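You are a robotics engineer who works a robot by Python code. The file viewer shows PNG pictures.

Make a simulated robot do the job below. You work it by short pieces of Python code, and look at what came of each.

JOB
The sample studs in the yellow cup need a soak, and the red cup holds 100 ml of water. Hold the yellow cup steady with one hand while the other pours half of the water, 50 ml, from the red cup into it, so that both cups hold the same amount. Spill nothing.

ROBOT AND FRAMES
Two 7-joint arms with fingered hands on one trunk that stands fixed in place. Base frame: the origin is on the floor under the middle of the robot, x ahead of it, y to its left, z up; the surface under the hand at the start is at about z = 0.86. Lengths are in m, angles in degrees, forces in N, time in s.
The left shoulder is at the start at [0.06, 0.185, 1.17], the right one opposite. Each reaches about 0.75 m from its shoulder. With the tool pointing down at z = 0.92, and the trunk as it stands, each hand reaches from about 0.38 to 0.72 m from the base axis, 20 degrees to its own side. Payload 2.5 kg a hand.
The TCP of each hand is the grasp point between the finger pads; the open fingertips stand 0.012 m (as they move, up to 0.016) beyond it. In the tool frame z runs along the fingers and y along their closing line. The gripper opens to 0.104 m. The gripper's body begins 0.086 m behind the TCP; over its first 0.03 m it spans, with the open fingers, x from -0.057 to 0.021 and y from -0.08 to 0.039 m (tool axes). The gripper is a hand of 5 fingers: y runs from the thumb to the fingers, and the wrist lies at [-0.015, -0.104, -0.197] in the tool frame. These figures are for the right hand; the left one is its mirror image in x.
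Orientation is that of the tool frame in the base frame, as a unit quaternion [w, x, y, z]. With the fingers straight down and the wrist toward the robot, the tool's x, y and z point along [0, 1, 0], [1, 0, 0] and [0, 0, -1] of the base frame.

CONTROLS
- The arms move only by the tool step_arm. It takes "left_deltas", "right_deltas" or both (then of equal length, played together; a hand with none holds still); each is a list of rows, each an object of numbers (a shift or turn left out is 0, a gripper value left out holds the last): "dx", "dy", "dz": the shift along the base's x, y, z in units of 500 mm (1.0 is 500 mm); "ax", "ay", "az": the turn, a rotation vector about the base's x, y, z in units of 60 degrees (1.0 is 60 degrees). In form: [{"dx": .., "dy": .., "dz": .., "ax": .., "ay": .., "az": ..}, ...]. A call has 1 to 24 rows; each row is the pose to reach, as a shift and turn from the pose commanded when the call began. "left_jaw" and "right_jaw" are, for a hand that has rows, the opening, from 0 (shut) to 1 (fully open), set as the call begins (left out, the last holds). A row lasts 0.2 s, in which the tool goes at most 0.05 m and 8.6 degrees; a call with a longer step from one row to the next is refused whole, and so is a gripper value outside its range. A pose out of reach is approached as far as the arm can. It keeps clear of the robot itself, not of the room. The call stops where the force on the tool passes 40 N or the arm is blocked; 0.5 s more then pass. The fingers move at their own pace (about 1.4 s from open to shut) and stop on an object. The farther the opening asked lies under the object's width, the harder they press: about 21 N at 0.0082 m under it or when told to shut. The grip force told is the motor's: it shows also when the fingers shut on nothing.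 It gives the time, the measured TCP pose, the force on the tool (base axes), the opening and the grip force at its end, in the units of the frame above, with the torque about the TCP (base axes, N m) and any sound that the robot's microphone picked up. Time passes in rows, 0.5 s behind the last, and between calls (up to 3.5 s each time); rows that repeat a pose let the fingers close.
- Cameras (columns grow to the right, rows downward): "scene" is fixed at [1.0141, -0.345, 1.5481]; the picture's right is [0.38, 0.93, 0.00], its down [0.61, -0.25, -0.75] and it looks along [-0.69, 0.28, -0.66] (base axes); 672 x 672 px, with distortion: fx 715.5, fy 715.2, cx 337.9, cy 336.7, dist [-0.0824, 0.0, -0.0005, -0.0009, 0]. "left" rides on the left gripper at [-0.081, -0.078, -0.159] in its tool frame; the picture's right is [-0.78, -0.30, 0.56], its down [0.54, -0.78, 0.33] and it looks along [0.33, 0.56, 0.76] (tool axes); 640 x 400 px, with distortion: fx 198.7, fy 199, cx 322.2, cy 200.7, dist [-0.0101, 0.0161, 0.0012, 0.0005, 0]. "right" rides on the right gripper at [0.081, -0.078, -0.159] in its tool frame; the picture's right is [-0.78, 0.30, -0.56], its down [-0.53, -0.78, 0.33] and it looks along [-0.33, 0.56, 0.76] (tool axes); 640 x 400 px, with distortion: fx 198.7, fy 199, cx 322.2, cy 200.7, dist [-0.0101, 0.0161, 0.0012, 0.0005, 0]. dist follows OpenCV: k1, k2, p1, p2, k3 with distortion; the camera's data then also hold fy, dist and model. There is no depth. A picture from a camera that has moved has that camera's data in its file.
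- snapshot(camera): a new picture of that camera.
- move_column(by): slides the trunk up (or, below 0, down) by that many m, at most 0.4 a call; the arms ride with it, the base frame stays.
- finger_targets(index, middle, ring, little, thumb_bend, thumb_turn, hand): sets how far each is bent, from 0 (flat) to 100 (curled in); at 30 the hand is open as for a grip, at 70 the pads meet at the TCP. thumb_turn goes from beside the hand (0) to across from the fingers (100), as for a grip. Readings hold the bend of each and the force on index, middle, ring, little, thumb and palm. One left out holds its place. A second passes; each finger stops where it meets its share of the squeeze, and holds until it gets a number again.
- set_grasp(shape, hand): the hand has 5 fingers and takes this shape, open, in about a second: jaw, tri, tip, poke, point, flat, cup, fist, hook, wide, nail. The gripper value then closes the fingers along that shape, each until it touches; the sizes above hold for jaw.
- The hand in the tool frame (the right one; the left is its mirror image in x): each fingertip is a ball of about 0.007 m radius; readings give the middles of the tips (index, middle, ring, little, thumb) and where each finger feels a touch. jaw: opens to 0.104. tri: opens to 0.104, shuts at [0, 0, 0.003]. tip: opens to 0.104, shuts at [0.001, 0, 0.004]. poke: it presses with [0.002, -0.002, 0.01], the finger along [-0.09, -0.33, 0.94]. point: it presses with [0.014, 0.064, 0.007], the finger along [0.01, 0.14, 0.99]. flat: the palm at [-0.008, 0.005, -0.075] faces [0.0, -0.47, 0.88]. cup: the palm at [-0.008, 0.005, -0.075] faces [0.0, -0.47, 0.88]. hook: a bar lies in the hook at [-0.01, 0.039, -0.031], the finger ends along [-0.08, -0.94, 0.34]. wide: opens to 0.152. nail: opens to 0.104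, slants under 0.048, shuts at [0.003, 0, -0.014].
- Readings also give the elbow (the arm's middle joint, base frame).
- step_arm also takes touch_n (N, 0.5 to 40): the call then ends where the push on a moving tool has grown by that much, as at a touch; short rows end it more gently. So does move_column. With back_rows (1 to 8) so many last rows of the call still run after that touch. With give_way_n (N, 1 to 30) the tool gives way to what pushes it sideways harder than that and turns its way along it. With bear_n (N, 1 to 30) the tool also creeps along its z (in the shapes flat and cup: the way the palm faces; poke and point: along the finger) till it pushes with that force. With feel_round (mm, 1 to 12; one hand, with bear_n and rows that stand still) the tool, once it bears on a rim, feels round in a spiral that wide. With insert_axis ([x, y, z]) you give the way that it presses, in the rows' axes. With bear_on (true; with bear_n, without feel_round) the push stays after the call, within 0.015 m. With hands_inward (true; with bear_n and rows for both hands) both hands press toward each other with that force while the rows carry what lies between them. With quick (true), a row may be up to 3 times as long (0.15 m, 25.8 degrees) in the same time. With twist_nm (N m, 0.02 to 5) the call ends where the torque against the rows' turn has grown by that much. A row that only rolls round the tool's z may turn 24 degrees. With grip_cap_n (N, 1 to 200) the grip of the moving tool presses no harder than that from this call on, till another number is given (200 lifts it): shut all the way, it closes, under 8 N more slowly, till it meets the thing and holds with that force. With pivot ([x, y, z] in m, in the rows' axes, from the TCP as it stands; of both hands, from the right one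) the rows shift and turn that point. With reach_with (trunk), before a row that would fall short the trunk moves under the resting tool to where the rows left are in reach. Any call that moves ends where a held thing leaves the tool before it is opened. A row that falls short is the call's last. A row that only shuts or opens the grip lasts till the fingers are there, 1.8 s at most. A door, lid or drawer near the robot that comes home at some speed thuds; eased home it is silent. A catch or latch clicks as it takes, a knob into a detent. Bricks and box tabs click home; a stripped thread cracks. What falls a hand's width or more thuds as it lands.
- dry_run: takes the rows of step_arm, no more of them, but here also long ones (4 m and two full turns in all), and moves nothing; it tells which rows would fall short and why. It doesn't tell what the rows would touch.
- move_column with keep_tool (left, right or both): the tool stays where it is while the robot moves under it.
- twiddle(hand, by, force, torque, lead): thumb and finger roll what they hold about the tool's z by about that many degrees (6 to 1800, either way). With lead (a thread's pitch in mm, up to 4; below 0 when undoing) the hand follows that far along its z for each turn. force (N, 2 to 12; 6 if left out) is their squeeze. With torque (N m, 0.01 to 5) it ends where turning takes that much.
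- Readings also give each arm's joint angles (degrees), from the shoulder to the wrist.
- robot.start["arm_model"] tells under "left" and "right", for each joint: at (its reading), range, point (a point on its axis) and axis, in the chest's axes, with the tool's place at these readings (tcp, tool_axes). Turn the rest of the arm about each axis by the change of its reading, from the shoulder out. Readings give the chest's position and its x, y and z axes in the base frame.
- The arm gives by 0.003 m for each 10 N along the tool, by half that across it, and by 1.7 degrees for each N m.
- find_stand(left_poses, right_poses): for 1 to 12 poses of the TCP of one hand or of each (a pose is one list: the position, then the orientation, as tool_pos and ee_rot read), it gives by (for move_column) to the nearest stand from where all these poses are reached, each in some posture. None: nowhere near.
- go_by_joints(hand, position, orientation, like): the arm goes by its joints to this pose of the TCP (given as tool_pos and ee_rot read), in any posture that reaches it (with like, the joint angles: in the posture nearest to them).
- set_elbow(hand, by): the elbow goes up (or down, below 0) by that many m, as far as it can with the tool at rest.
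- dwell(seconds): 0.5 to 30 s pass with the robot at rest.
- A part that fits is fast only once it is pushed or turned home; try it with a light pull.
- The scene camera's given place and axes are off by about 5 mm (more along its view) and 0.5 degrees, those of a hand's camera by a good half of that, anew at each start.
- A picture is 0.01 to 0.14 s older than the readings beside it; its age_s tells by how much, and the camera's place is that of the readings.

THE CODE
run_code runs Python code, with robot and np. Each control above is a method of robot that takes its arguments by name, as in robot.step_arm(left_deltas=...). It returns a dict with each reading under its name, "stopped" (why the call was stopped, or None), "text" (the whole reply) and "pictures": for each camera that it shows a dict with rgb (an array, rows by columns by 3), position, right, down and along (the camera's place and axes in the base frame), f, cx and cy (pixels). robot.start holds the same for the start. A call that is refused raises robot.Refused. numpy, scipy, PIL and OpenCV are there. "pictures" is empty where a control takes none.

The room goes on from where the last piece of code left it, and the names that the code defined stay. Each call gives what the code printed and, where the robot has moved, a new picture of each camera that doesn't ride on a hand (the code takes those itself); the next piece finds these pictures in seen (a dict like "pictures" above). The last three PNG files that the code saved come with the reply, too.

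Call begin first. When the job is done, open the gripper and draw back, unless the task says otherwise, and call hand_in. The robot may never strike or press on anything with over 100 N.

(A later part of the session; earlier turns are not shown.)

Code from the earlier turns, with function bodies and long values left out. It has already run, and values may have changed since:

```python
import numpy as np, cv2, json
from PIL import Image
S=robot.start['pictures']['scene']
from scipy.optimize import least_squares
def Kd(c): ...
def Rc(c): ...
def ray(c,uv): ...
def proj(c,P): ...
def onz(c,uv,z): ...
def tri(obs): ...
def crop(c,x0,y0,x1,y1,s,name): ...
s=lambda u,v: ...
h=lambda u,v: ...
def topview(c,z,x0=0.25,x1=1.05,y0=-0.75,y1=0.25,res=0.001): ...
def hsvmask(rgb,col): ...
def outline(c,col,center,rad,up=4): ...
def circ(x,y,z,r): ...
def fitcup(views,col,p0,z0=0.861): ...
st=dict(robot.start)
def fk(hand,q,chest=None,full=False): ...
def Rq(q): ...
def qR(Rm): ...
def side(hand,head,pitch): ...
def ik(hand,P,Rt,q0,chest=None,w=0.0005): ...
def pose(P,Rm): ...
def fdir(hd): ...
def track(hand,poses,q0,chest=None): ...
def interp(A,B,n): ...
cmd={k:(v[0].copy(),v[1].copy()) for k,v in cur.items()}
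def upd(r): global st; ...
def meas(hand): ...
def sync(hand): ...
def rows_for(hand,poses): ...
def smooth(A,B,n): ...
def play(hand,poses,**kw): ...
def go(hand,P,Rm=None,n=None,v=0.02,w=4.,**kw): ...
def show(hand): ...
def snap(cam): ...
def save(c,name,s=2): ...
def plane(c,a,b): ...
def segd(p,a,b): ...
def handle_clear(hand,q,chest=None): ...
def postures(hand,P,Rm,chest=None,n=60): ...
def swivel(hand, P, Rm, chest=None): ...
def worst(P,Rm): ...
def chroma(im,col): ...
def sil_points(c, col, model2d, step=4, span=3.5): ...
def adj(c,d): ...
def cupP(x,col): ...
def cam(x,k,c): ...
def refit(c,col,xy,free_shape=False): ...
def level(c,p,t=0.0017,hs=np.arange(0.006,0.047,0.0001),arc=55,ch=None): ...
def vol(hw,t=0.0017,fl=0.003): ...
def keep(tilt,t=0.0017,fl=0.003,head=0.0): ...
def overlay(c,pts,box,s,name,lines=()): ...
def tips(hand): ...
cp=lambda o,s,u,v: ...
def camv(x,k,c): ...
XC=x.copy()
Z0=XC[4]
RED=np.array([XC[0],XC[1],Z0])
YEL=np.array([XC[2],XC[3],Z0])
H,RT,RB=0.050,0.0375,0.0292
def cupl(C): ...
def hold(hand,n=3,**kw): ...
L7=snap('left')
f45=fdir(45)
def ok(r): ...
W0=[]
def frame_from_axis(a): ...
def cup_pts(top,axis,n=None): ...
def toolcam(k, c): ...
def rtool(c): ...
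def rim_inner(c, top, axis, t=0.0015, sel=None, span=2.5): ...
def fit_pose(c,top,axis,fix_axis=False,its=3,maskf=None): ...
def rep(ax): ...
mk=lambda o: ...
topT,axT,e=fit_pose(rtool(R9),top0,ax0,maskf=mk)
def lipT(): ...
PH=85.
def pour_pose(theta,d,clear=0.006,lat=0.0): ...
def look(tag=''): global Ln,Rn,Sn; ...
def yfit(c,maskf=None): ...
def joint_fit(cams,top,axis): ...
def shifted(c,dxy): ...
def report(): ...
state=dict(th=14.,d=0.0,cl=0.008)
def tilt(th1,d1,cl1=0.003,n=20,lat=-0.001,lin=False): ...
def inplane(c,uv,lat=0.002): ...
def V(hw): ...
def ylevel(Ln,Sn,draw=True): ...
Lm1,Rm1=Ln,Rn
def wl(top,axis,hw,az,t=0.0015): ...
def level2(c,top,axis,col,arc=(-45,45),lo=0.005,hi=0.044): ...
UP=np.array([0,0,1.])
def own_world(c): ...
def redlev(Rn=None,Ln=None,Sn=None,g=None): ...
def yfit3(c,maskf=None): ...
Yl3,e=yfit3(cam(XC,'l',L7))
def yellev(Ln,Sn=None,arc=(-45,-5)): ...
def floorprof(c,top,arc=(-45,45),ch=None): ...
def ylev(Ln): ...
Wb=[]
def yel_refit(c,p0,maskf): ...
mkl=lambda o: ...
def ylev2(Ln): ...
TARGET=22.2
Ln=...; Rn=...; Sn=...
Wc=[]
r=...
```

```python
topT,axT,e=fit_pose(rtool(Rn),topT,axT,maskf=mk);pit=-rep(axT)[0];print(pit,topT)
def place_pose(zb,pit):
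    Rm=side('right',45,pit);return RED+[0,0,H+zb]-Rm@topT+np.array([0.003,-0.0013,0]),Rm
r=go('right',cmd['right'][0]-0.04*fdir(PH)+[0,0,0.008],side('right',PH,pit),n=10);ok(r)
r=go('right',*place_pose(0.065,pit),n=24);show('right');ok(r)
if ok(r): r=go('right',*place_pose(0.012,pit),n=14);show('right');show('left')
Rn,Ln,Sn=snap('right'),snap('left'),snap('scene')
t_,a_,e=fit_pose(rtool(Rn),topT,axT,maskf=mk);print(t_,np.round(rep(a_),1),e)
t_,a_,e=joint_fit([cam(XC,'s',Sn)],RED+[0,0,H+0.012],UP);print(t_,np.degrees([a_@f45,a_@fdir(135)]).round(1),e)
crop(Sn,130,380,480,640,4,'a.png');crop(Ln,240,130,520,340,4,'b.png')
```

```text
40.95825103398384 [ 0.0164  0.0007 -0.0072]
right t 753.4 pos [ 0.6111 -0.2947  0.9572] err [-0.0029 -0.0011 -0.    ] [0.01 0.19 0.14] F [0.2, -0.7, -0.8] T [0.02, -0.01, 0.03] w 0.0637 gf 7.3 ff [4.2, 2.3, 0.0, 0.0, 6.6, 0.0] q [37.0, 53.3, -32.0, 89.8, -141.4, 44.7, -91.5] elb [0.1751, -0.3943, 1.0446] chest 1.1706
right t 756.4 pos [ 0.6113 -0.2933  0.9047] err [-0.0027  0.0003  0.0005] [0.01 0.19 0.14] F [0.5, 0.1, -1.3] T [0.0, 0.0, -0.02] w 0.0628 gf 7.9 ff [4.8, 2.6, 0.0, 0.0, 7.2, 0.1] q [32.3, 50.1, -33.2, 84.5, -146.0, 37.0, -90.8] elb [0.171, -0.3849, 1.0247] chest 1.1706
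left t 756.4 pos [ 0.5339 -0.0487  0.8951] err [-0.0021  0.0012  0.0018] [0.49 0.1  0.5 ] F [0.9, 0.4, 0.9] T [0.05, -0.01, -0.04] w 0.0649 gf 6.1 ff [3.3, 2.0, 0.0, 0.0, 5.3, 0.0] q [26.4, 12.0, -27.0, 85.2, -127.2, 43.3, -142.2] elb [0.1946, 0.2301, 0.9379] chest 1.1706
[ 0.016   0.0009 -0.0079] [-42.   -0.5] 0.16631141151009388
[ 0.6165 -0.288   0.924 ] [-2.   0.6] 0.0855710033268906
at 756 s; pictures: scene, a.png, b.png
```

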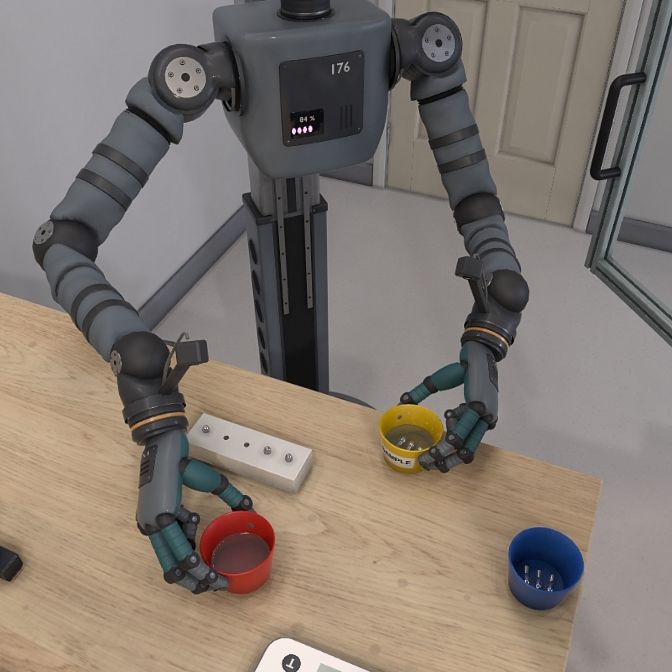

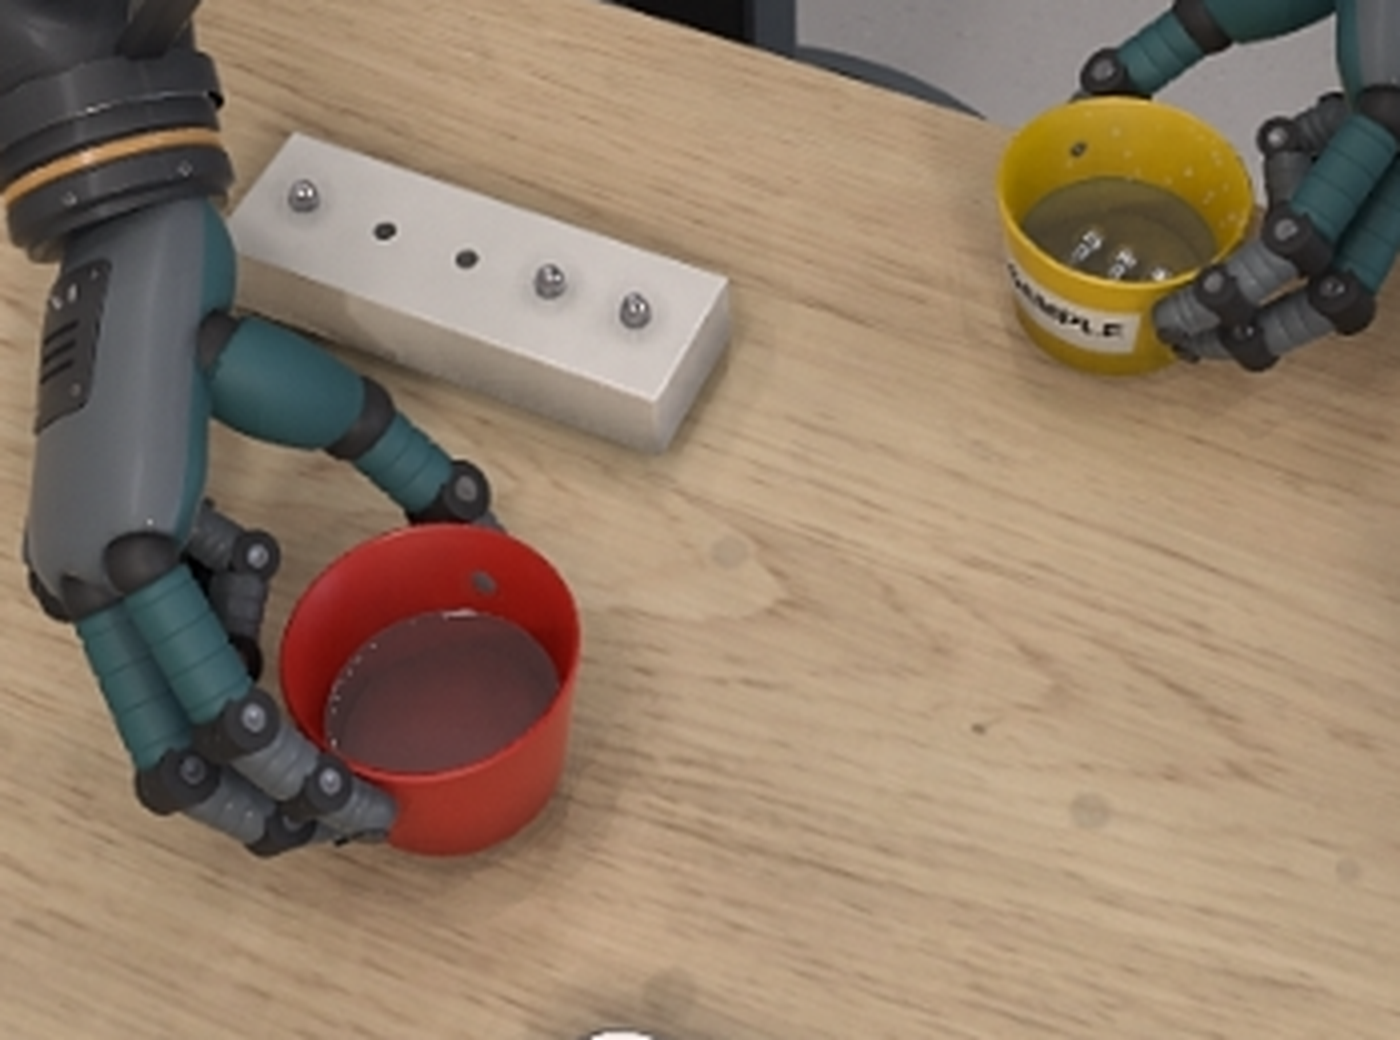

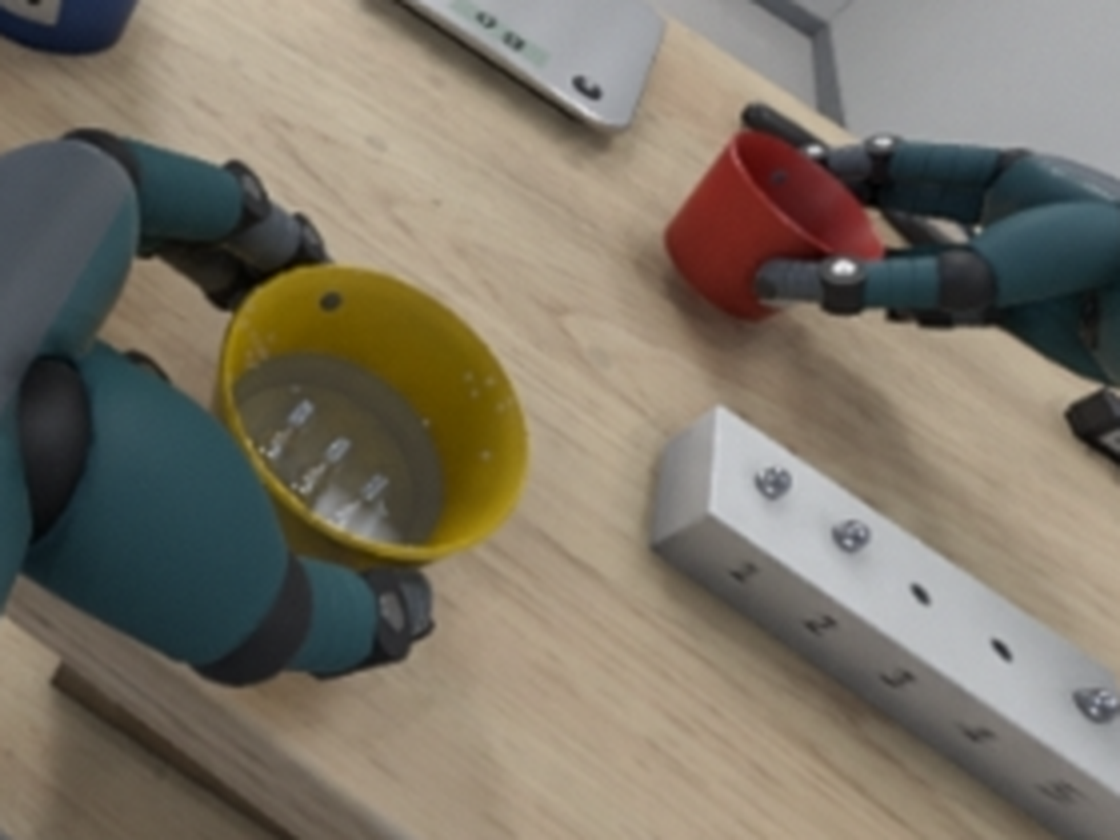

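```python
P,Rm=place_pose(0.004,42.5);r=go('right',P+[0,0,0],Rm,n=8);ok(r)
for k in range(7):
    r=upd(robot.dwell(seconds=2));fz=r['right_mean force'][2];print(cmd['right'][0][2].round(4),r['right_mean force'])
    if fz>-0.15: break
    r=go('right',cmd['right'][0]-[0,0,0.0012],n=3)
    if r['stopped']: break
show('right')
def avgsnap(cam_,n=4):
    cs=[snap(cam_) for i in range(n)];return {**cs[-1],'rgb':np.mean([c['rgb'] for c in cs],0).round().astype(np.uint8)}
Sn=avgsnap('scene');c=cam(XC,'s',Sn)
redlev(None,None,Sn,(RED+[0,0,H],UP));p,e=yfit3(c);print(p,e,level2(c,p+[0,0,H],UP,'yel',arc=(-35,35),hi=0.03))
crop(Sn,130,380,480,640,4,'a.png')
```

```text
0.8964 [0.02, 0.09, -0.75]
0.8952 [-0.14, 0.2, -0.92]
0.894 [-0.02, 0.1, -0.61]
0.8928 [0.01, 0.0, -0.7]
0.8916 [-0.33, -0.16, 1.73]
right t 771.5 pos [ 0.6115 -0.2925  0.8909] err [-0.0021  0.0014 -0.0007] [-0.07 -0.11 -0.11] F [-0.6, 0.0, 1.0] T [0.02, -0.01, 0.01] w 0.0639 gf 7.6 ff [4.0, 2.2, 0.0, 0.1, 7.1, 0.0] q [32.1, 48.9, -33.7, 83.1, -148.1, 36.9, -90.5] elb [0.1729, -0.3784, 1.0212] chest 1.1695
{'scene': (np.float64(19.77), 49.9)}
[ 0.5379 -0.0548  0.8635] 0.21538664978007205 0.021471265462848842
at 772 s; pictures: scene, a.png
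```

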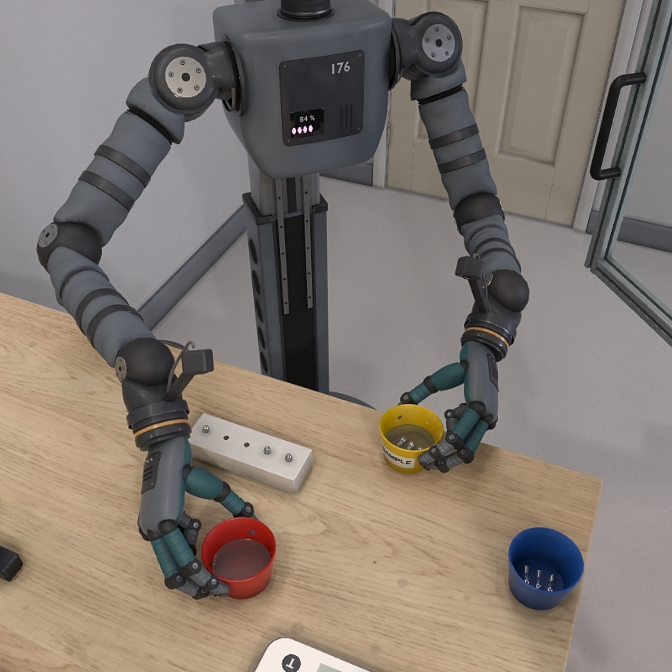

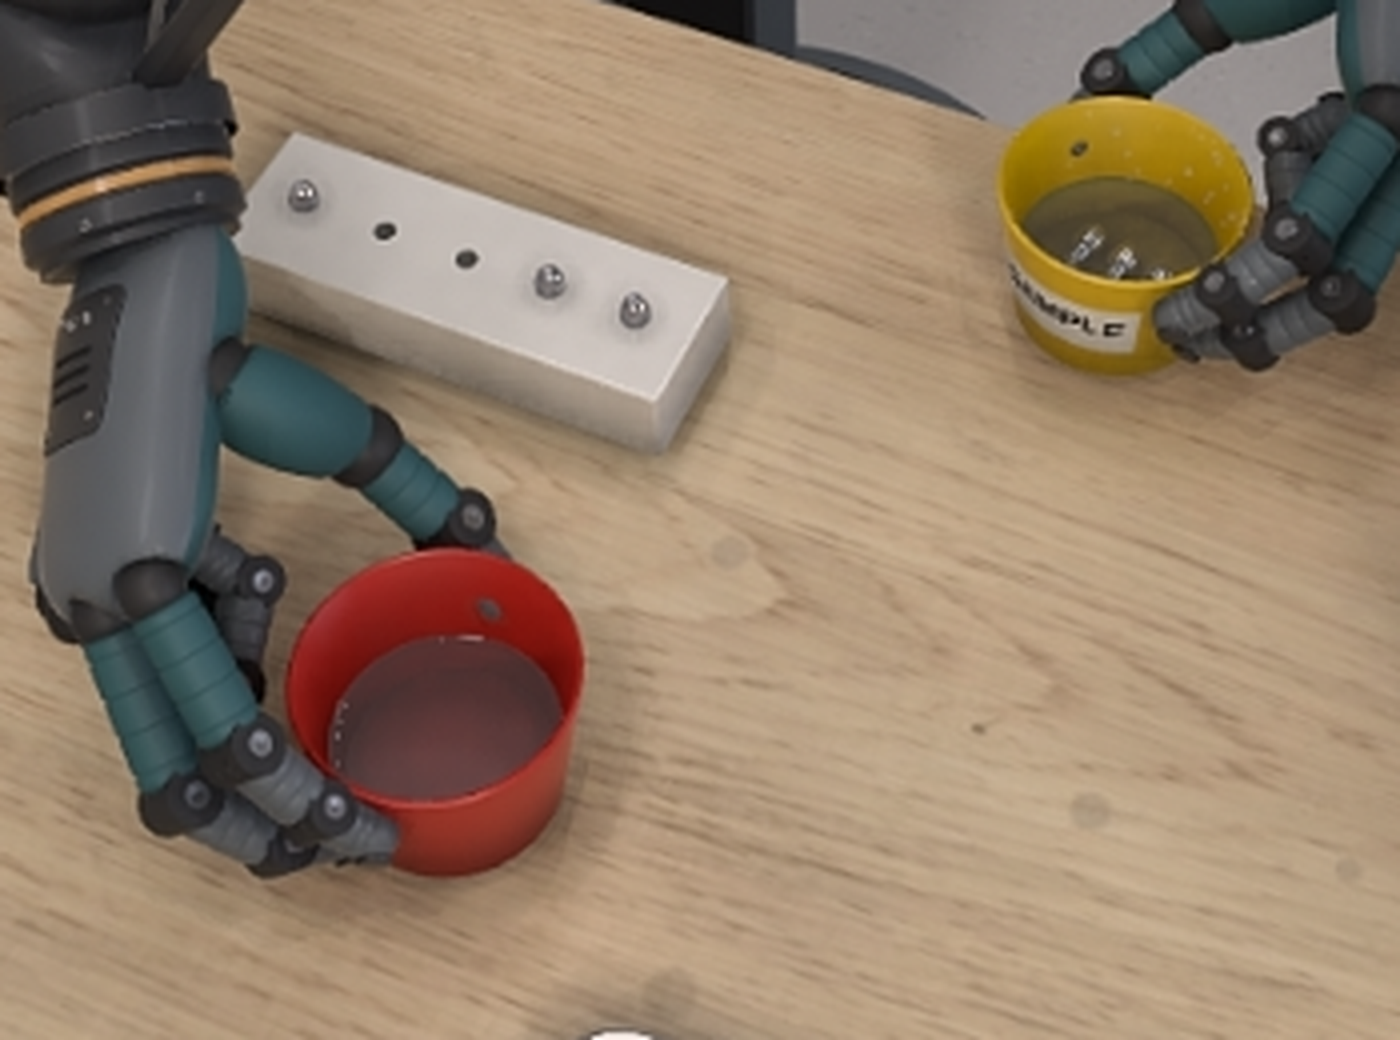

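```python
r=go('right',cmd['right'][0]+[0,0,0.0005],n=2)
r=hold('right',4,right_jaw=0.72);r=hold('right',5,right_jaw=1.0);show('right')
r=hold('left',4,left_jaw=0.72);r=hold('left',5,left_jaw=1.0);show('left')
r=go('right',cmd['right'][0]-0.065*f45+[0,0,0.012],v=0.008);show('right');ok(r)
r=go('left',cmd['left'][0]+[0,0.06,0.006],v=0.008);show('left');print(ok(r),handle_clear('left',st['left_joint angles']))
```

```text
right t 775.8 pos [ 0.6101 -0.2925  0.893 ] err [-0.0035  0.0014  0.0009] [-0.12 -0.14 -0.24] F [-0.1, 0.4, -0.8] T [0.0, -0.01, -0.03] w 0.1019 gf 0.1 ff [0.1, 0.0, 0.0, 0.0, 0.1, 0.0] q [31.9, 48.9, -33.6, 83.5, -148.5, 37.2, -90.2] elb [0.1726, -0.3788, 1.0172] chest 1.1695
left t 779.5 pos [ 0.5339 -0.0488  0.8937] err [-0.0021  0.0011  0.0004] [ 0.45 -0.08  0.51] F [0.3, 0.4, -0.9] T [-0.01, 0.01, 0.01] w 0.103 gf 0.1 ff [0.1, 0.1, 0.0, 0.1, 0.0, 0.0] q [26.4, 12.0, -27.0, 85.3, -127.3, 43.3, -142.1] elb [0.1948, 0.2337, 0.9373] chest 1.1695
right t 782.3 pos [ 0.5649 -0.3384  0.904 ] err [-0.0028  0.0014 -0.0001] [-0.12 -0.14 -0.24] F [0.7, 0.5, -0.1] T [0.01, -0.01, 0.01] w 0.1019 gf 0.0 ff [0.0, 0.0, 0.0, 0.1, 0.0, 0.1] q [22.4, 62.6, -29.9, 91.7, -141.2, 32.1, -88.2] elb [0.1281, -0.423, 1.0563] chest 1.1694
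left t 785.0 pos [0.5331 0.0097 0.9002] err [-0.0029 -0.0004  0.0009] [ 0.38 -0.15  0.55] F [-0.2, 0.0, 0.5] T [0.0, 0.05, 0.04] w 0.103 gf 0.1 ff [0.1, 0.0, 0.0, 0.0, 0.0, 0.0] q [25.3, 20.7, -23.7, 87.7, -116.1, 45.0, -147.5] elb [0.1855, 0.2769, 0.9447] chest 1.1694
True 0.08251505974228121
at 785 s; pictures: scene
```

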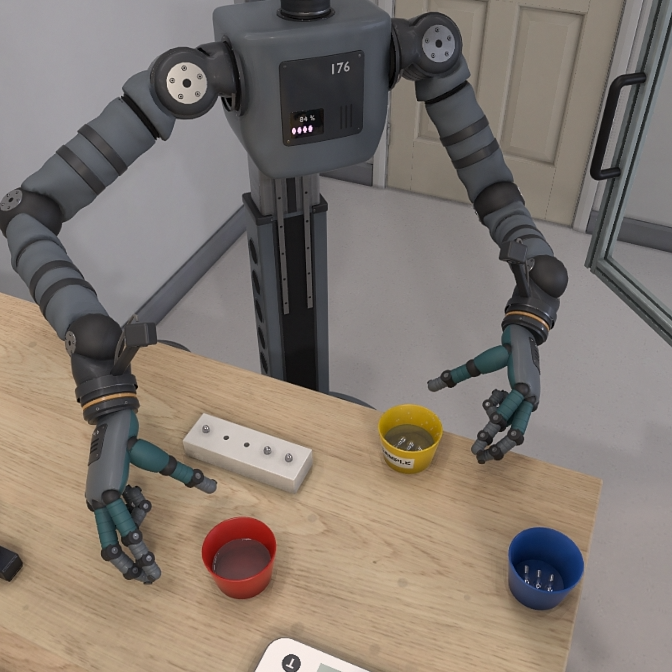

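```python
r=upd(robot.set_elbow(hand='left',by=-0.025));print(r['stopped'],st['left_elbow'],handle_clear('left',st['left_joint angles']))
for k in range(3):
    if handle_clear('left',st['left_joint angles'])<0.09:
        r=upd(robot.set_elbow(hand='left',by=-0.03));print('tuck',st['left_elbow'])
    r=go('left',cmd['left'][0]+[-0.005,0.003,0.042],v=0.012);c=handle_clear('left',st['left_joint angles']);print(st['left_tool_pos'],st['left_elbow'],round(c,3))
    if not ok(r): break
r=go('right',cmd['right'][0]+[-0.03,-0.02,0.125],v=0.015);show('right');ok(r)
r=upd(robot.dwell(seconds=2));print(r['text'][-200:])
Sf=avgsnap('scene');c=cam(XC,'s',Sf)
for col,C in [('red',RED),('yel',YEL)]:
    p,e=refit(c,col,C[:2],True);p0,e0=refit(cam(XC,'s',S),col,C[:2],True)
    print(col,'moved mm',((p[:2]-p0[:2])*1000).round(1),'shape',p[2:])
    p,e=refit(c,col,C[:2]);print('  level mm',round(1000*level2(c,np.r_[p[:2],Z0+H],UP,col,arc=(-35,35),hi=0.04),2))
a=np.concatenate([S['rgb'][380:620,170:620],Sf['rgb'][380:620,170:620]],0)
Image.fromarray(a).resize((a.shape[1]*3,a.shape[0]*3),Image.LANCZOS).save('a.png')
save(snap('left'),'l.png');save(snap('right'),'r.png')
```

```text
None [0.1755, 0.1996, 0.9247] 0.13394323952253687
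[0.5299, 0.0137, 0.9424] [0.1858, 0.2412, 0.9376] 0.1
[0.5238, 0.0153, 0.9838] [0.196, 0.2474, 0.9424] 0.088
tuck [0.1972, 0.2248, 0.9387]
[0.5202, 0.0202, 1.0251] [0.2152, 0.2406, 0.9544] 0.087
right t 794.6 pos [ 0.5346 -0.3607  1.0299] err [-0.0031 -0.0009  0.0008] [-0.07 -0.11 -0.11] F [-0.4, 0.5, -0.3] T [0.02, -0.02, 0.03] w 0.1019 gf 0.0 ff [0.1, 0.0, 0.0, 0.1, 0.1, 0.0] q [27.2, 81.4, -24.5, 104.1, -121.0, 41.0, -90.1] elb [0.0957, -0.4515, 1.1333] chest 1.1701
, -0.4515, 1.1333]
trunk travel left (down, up): [-0.724, 0.126]
chest position: [0.0043, -0.0026, 1.1701]
chest axes: [[1.0, 0.0, -0.0034], [0.0, 1.0, 0.0015], [0.0034, -0.0015, 1.0]]
stops so far: 1
red moved mm [0.1 1.9] shape [0.0505 0.0376 0.0294]
  level mm 20.23
yel moved mm [-0.1 -1.2] shape [0.0518 0.0373 0.0287]
  level mm 20.95
at 797 s; pictures: scene, a.png, l.png, r.png
```

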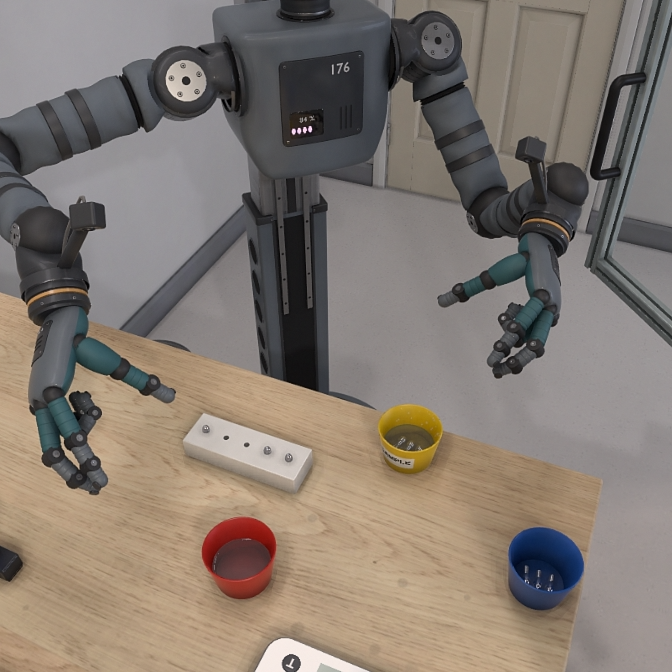

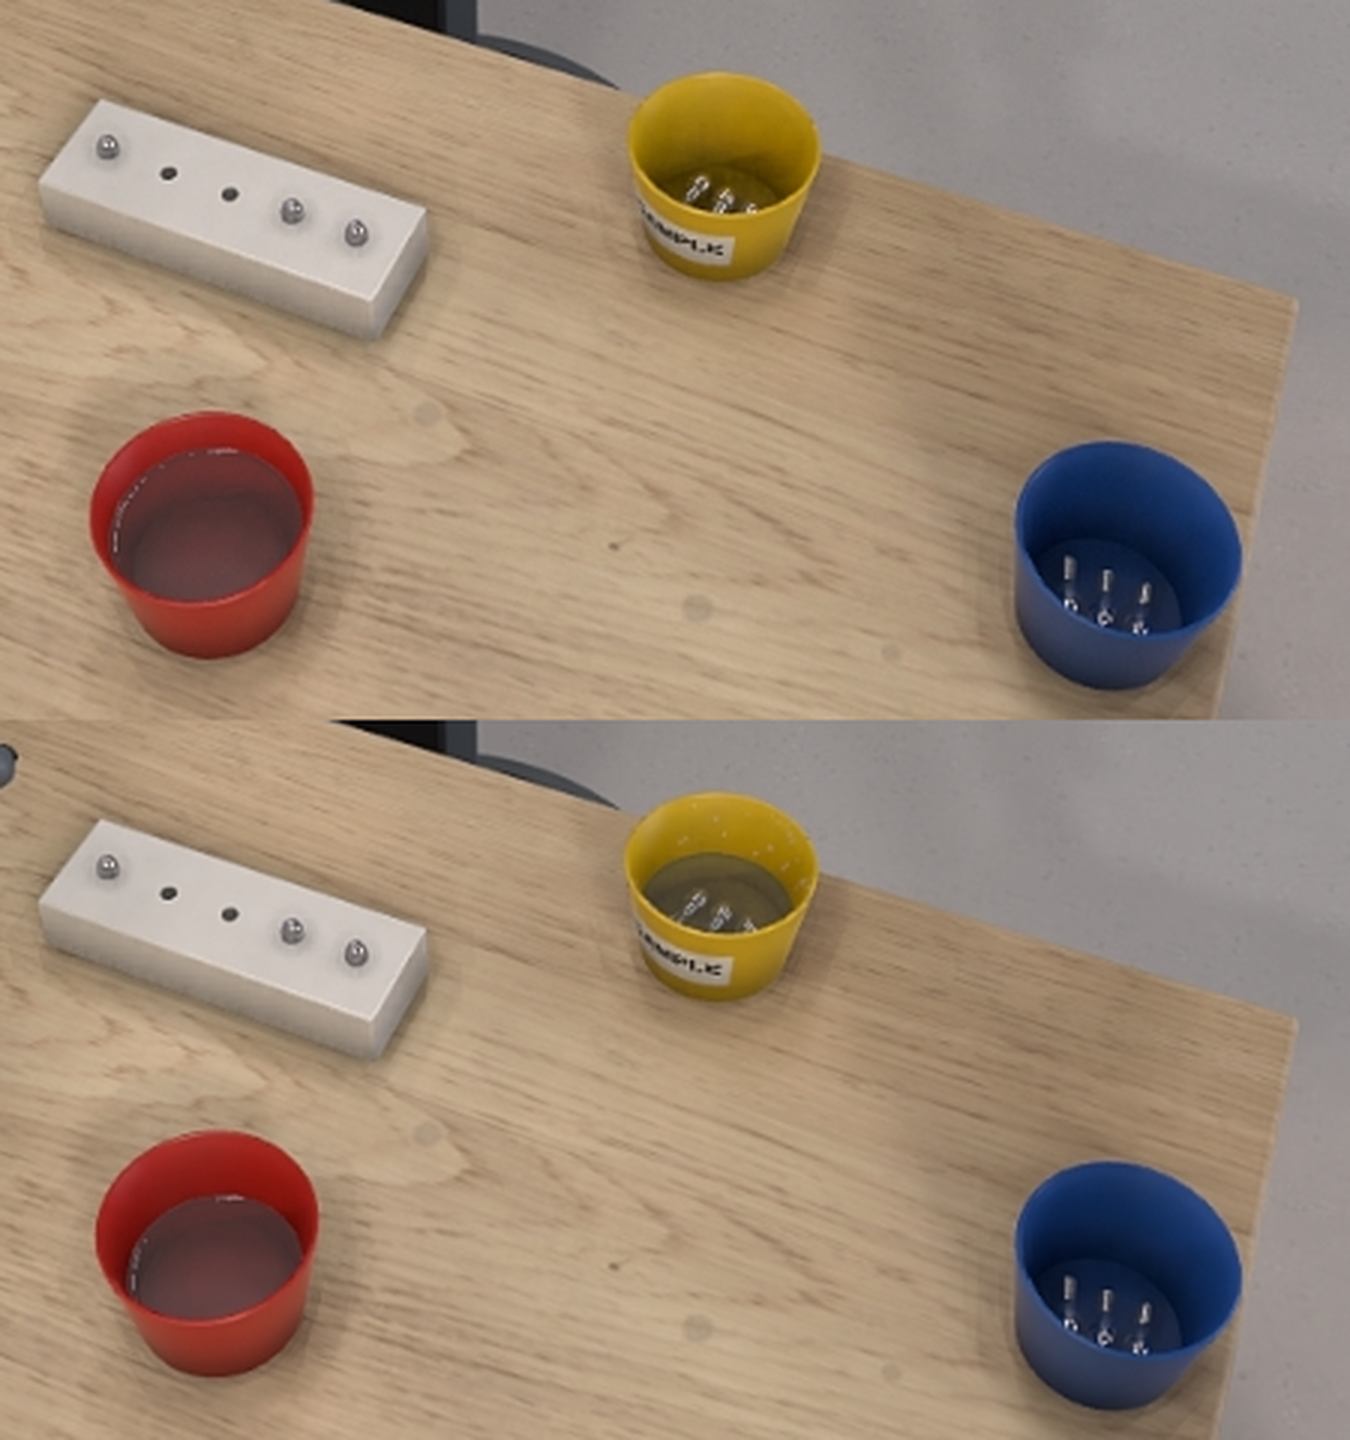

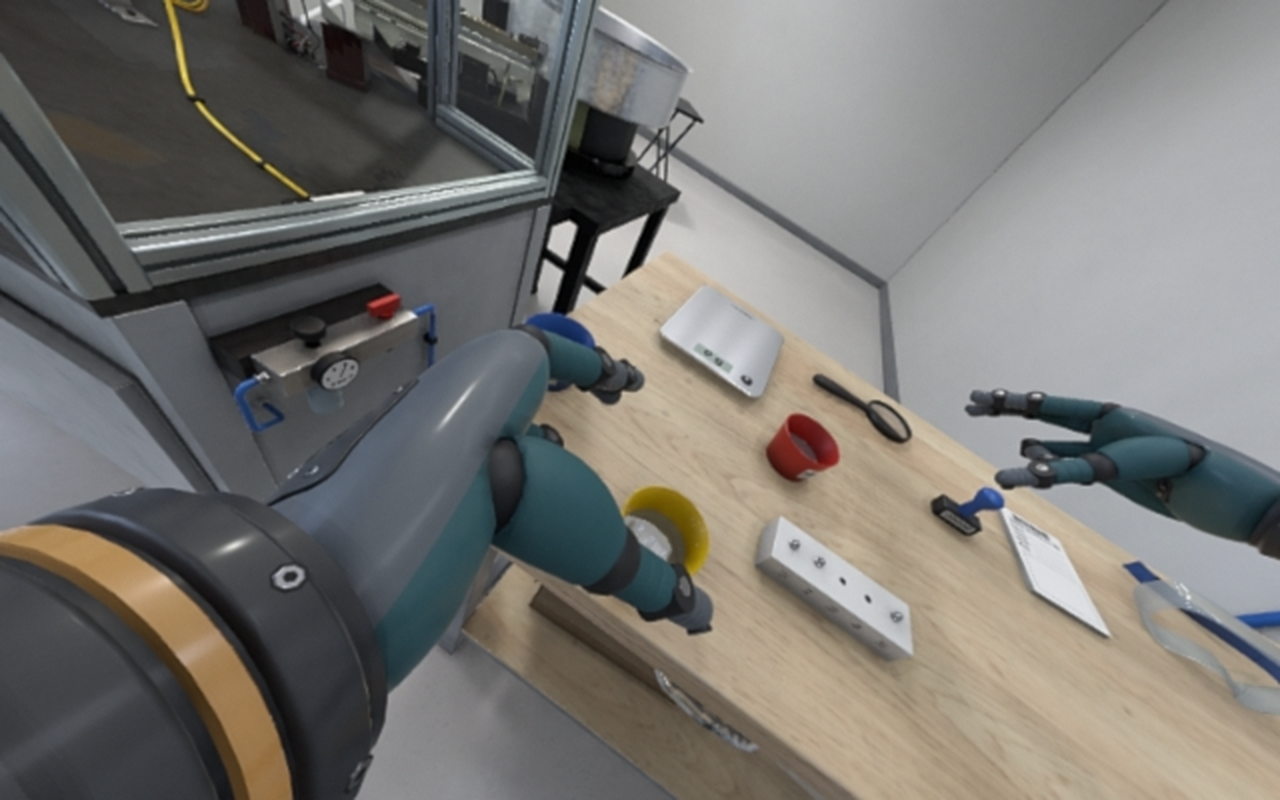

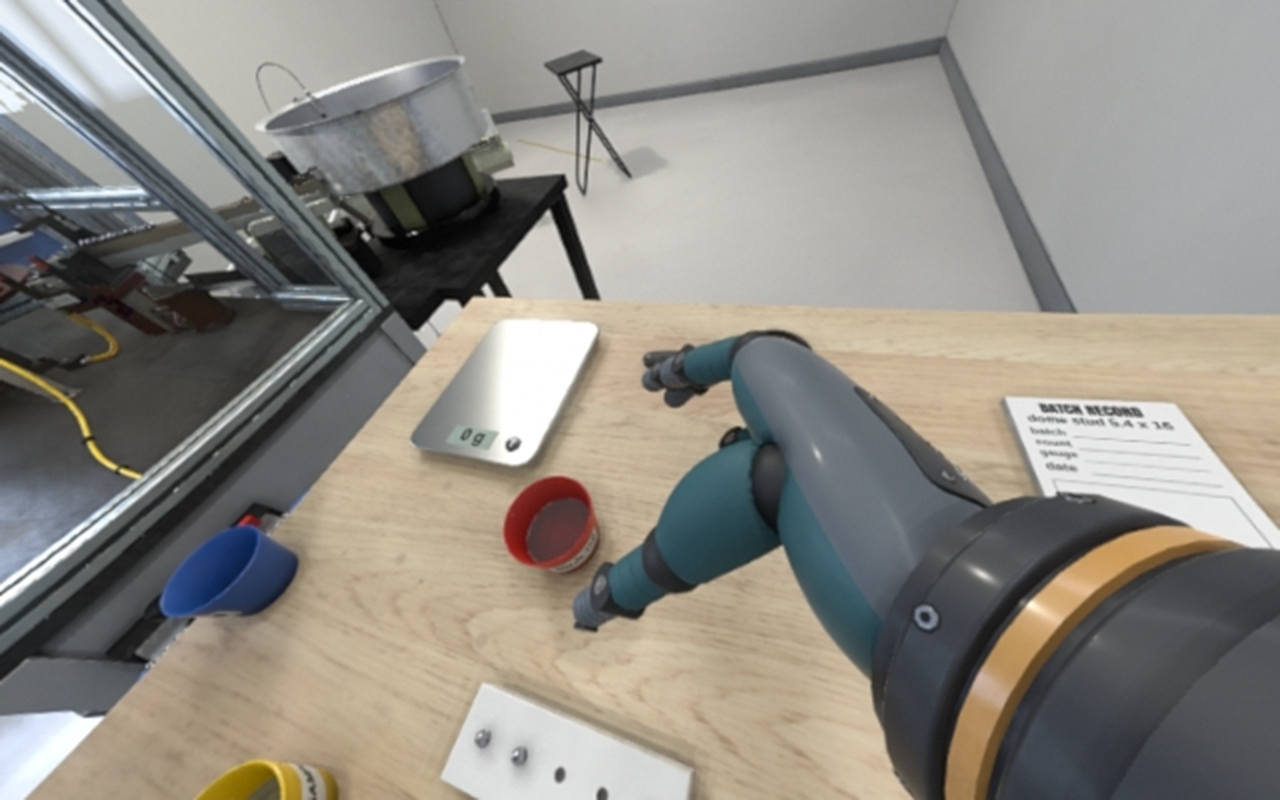

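Request:
hand_in()

```text
Handed in.
```

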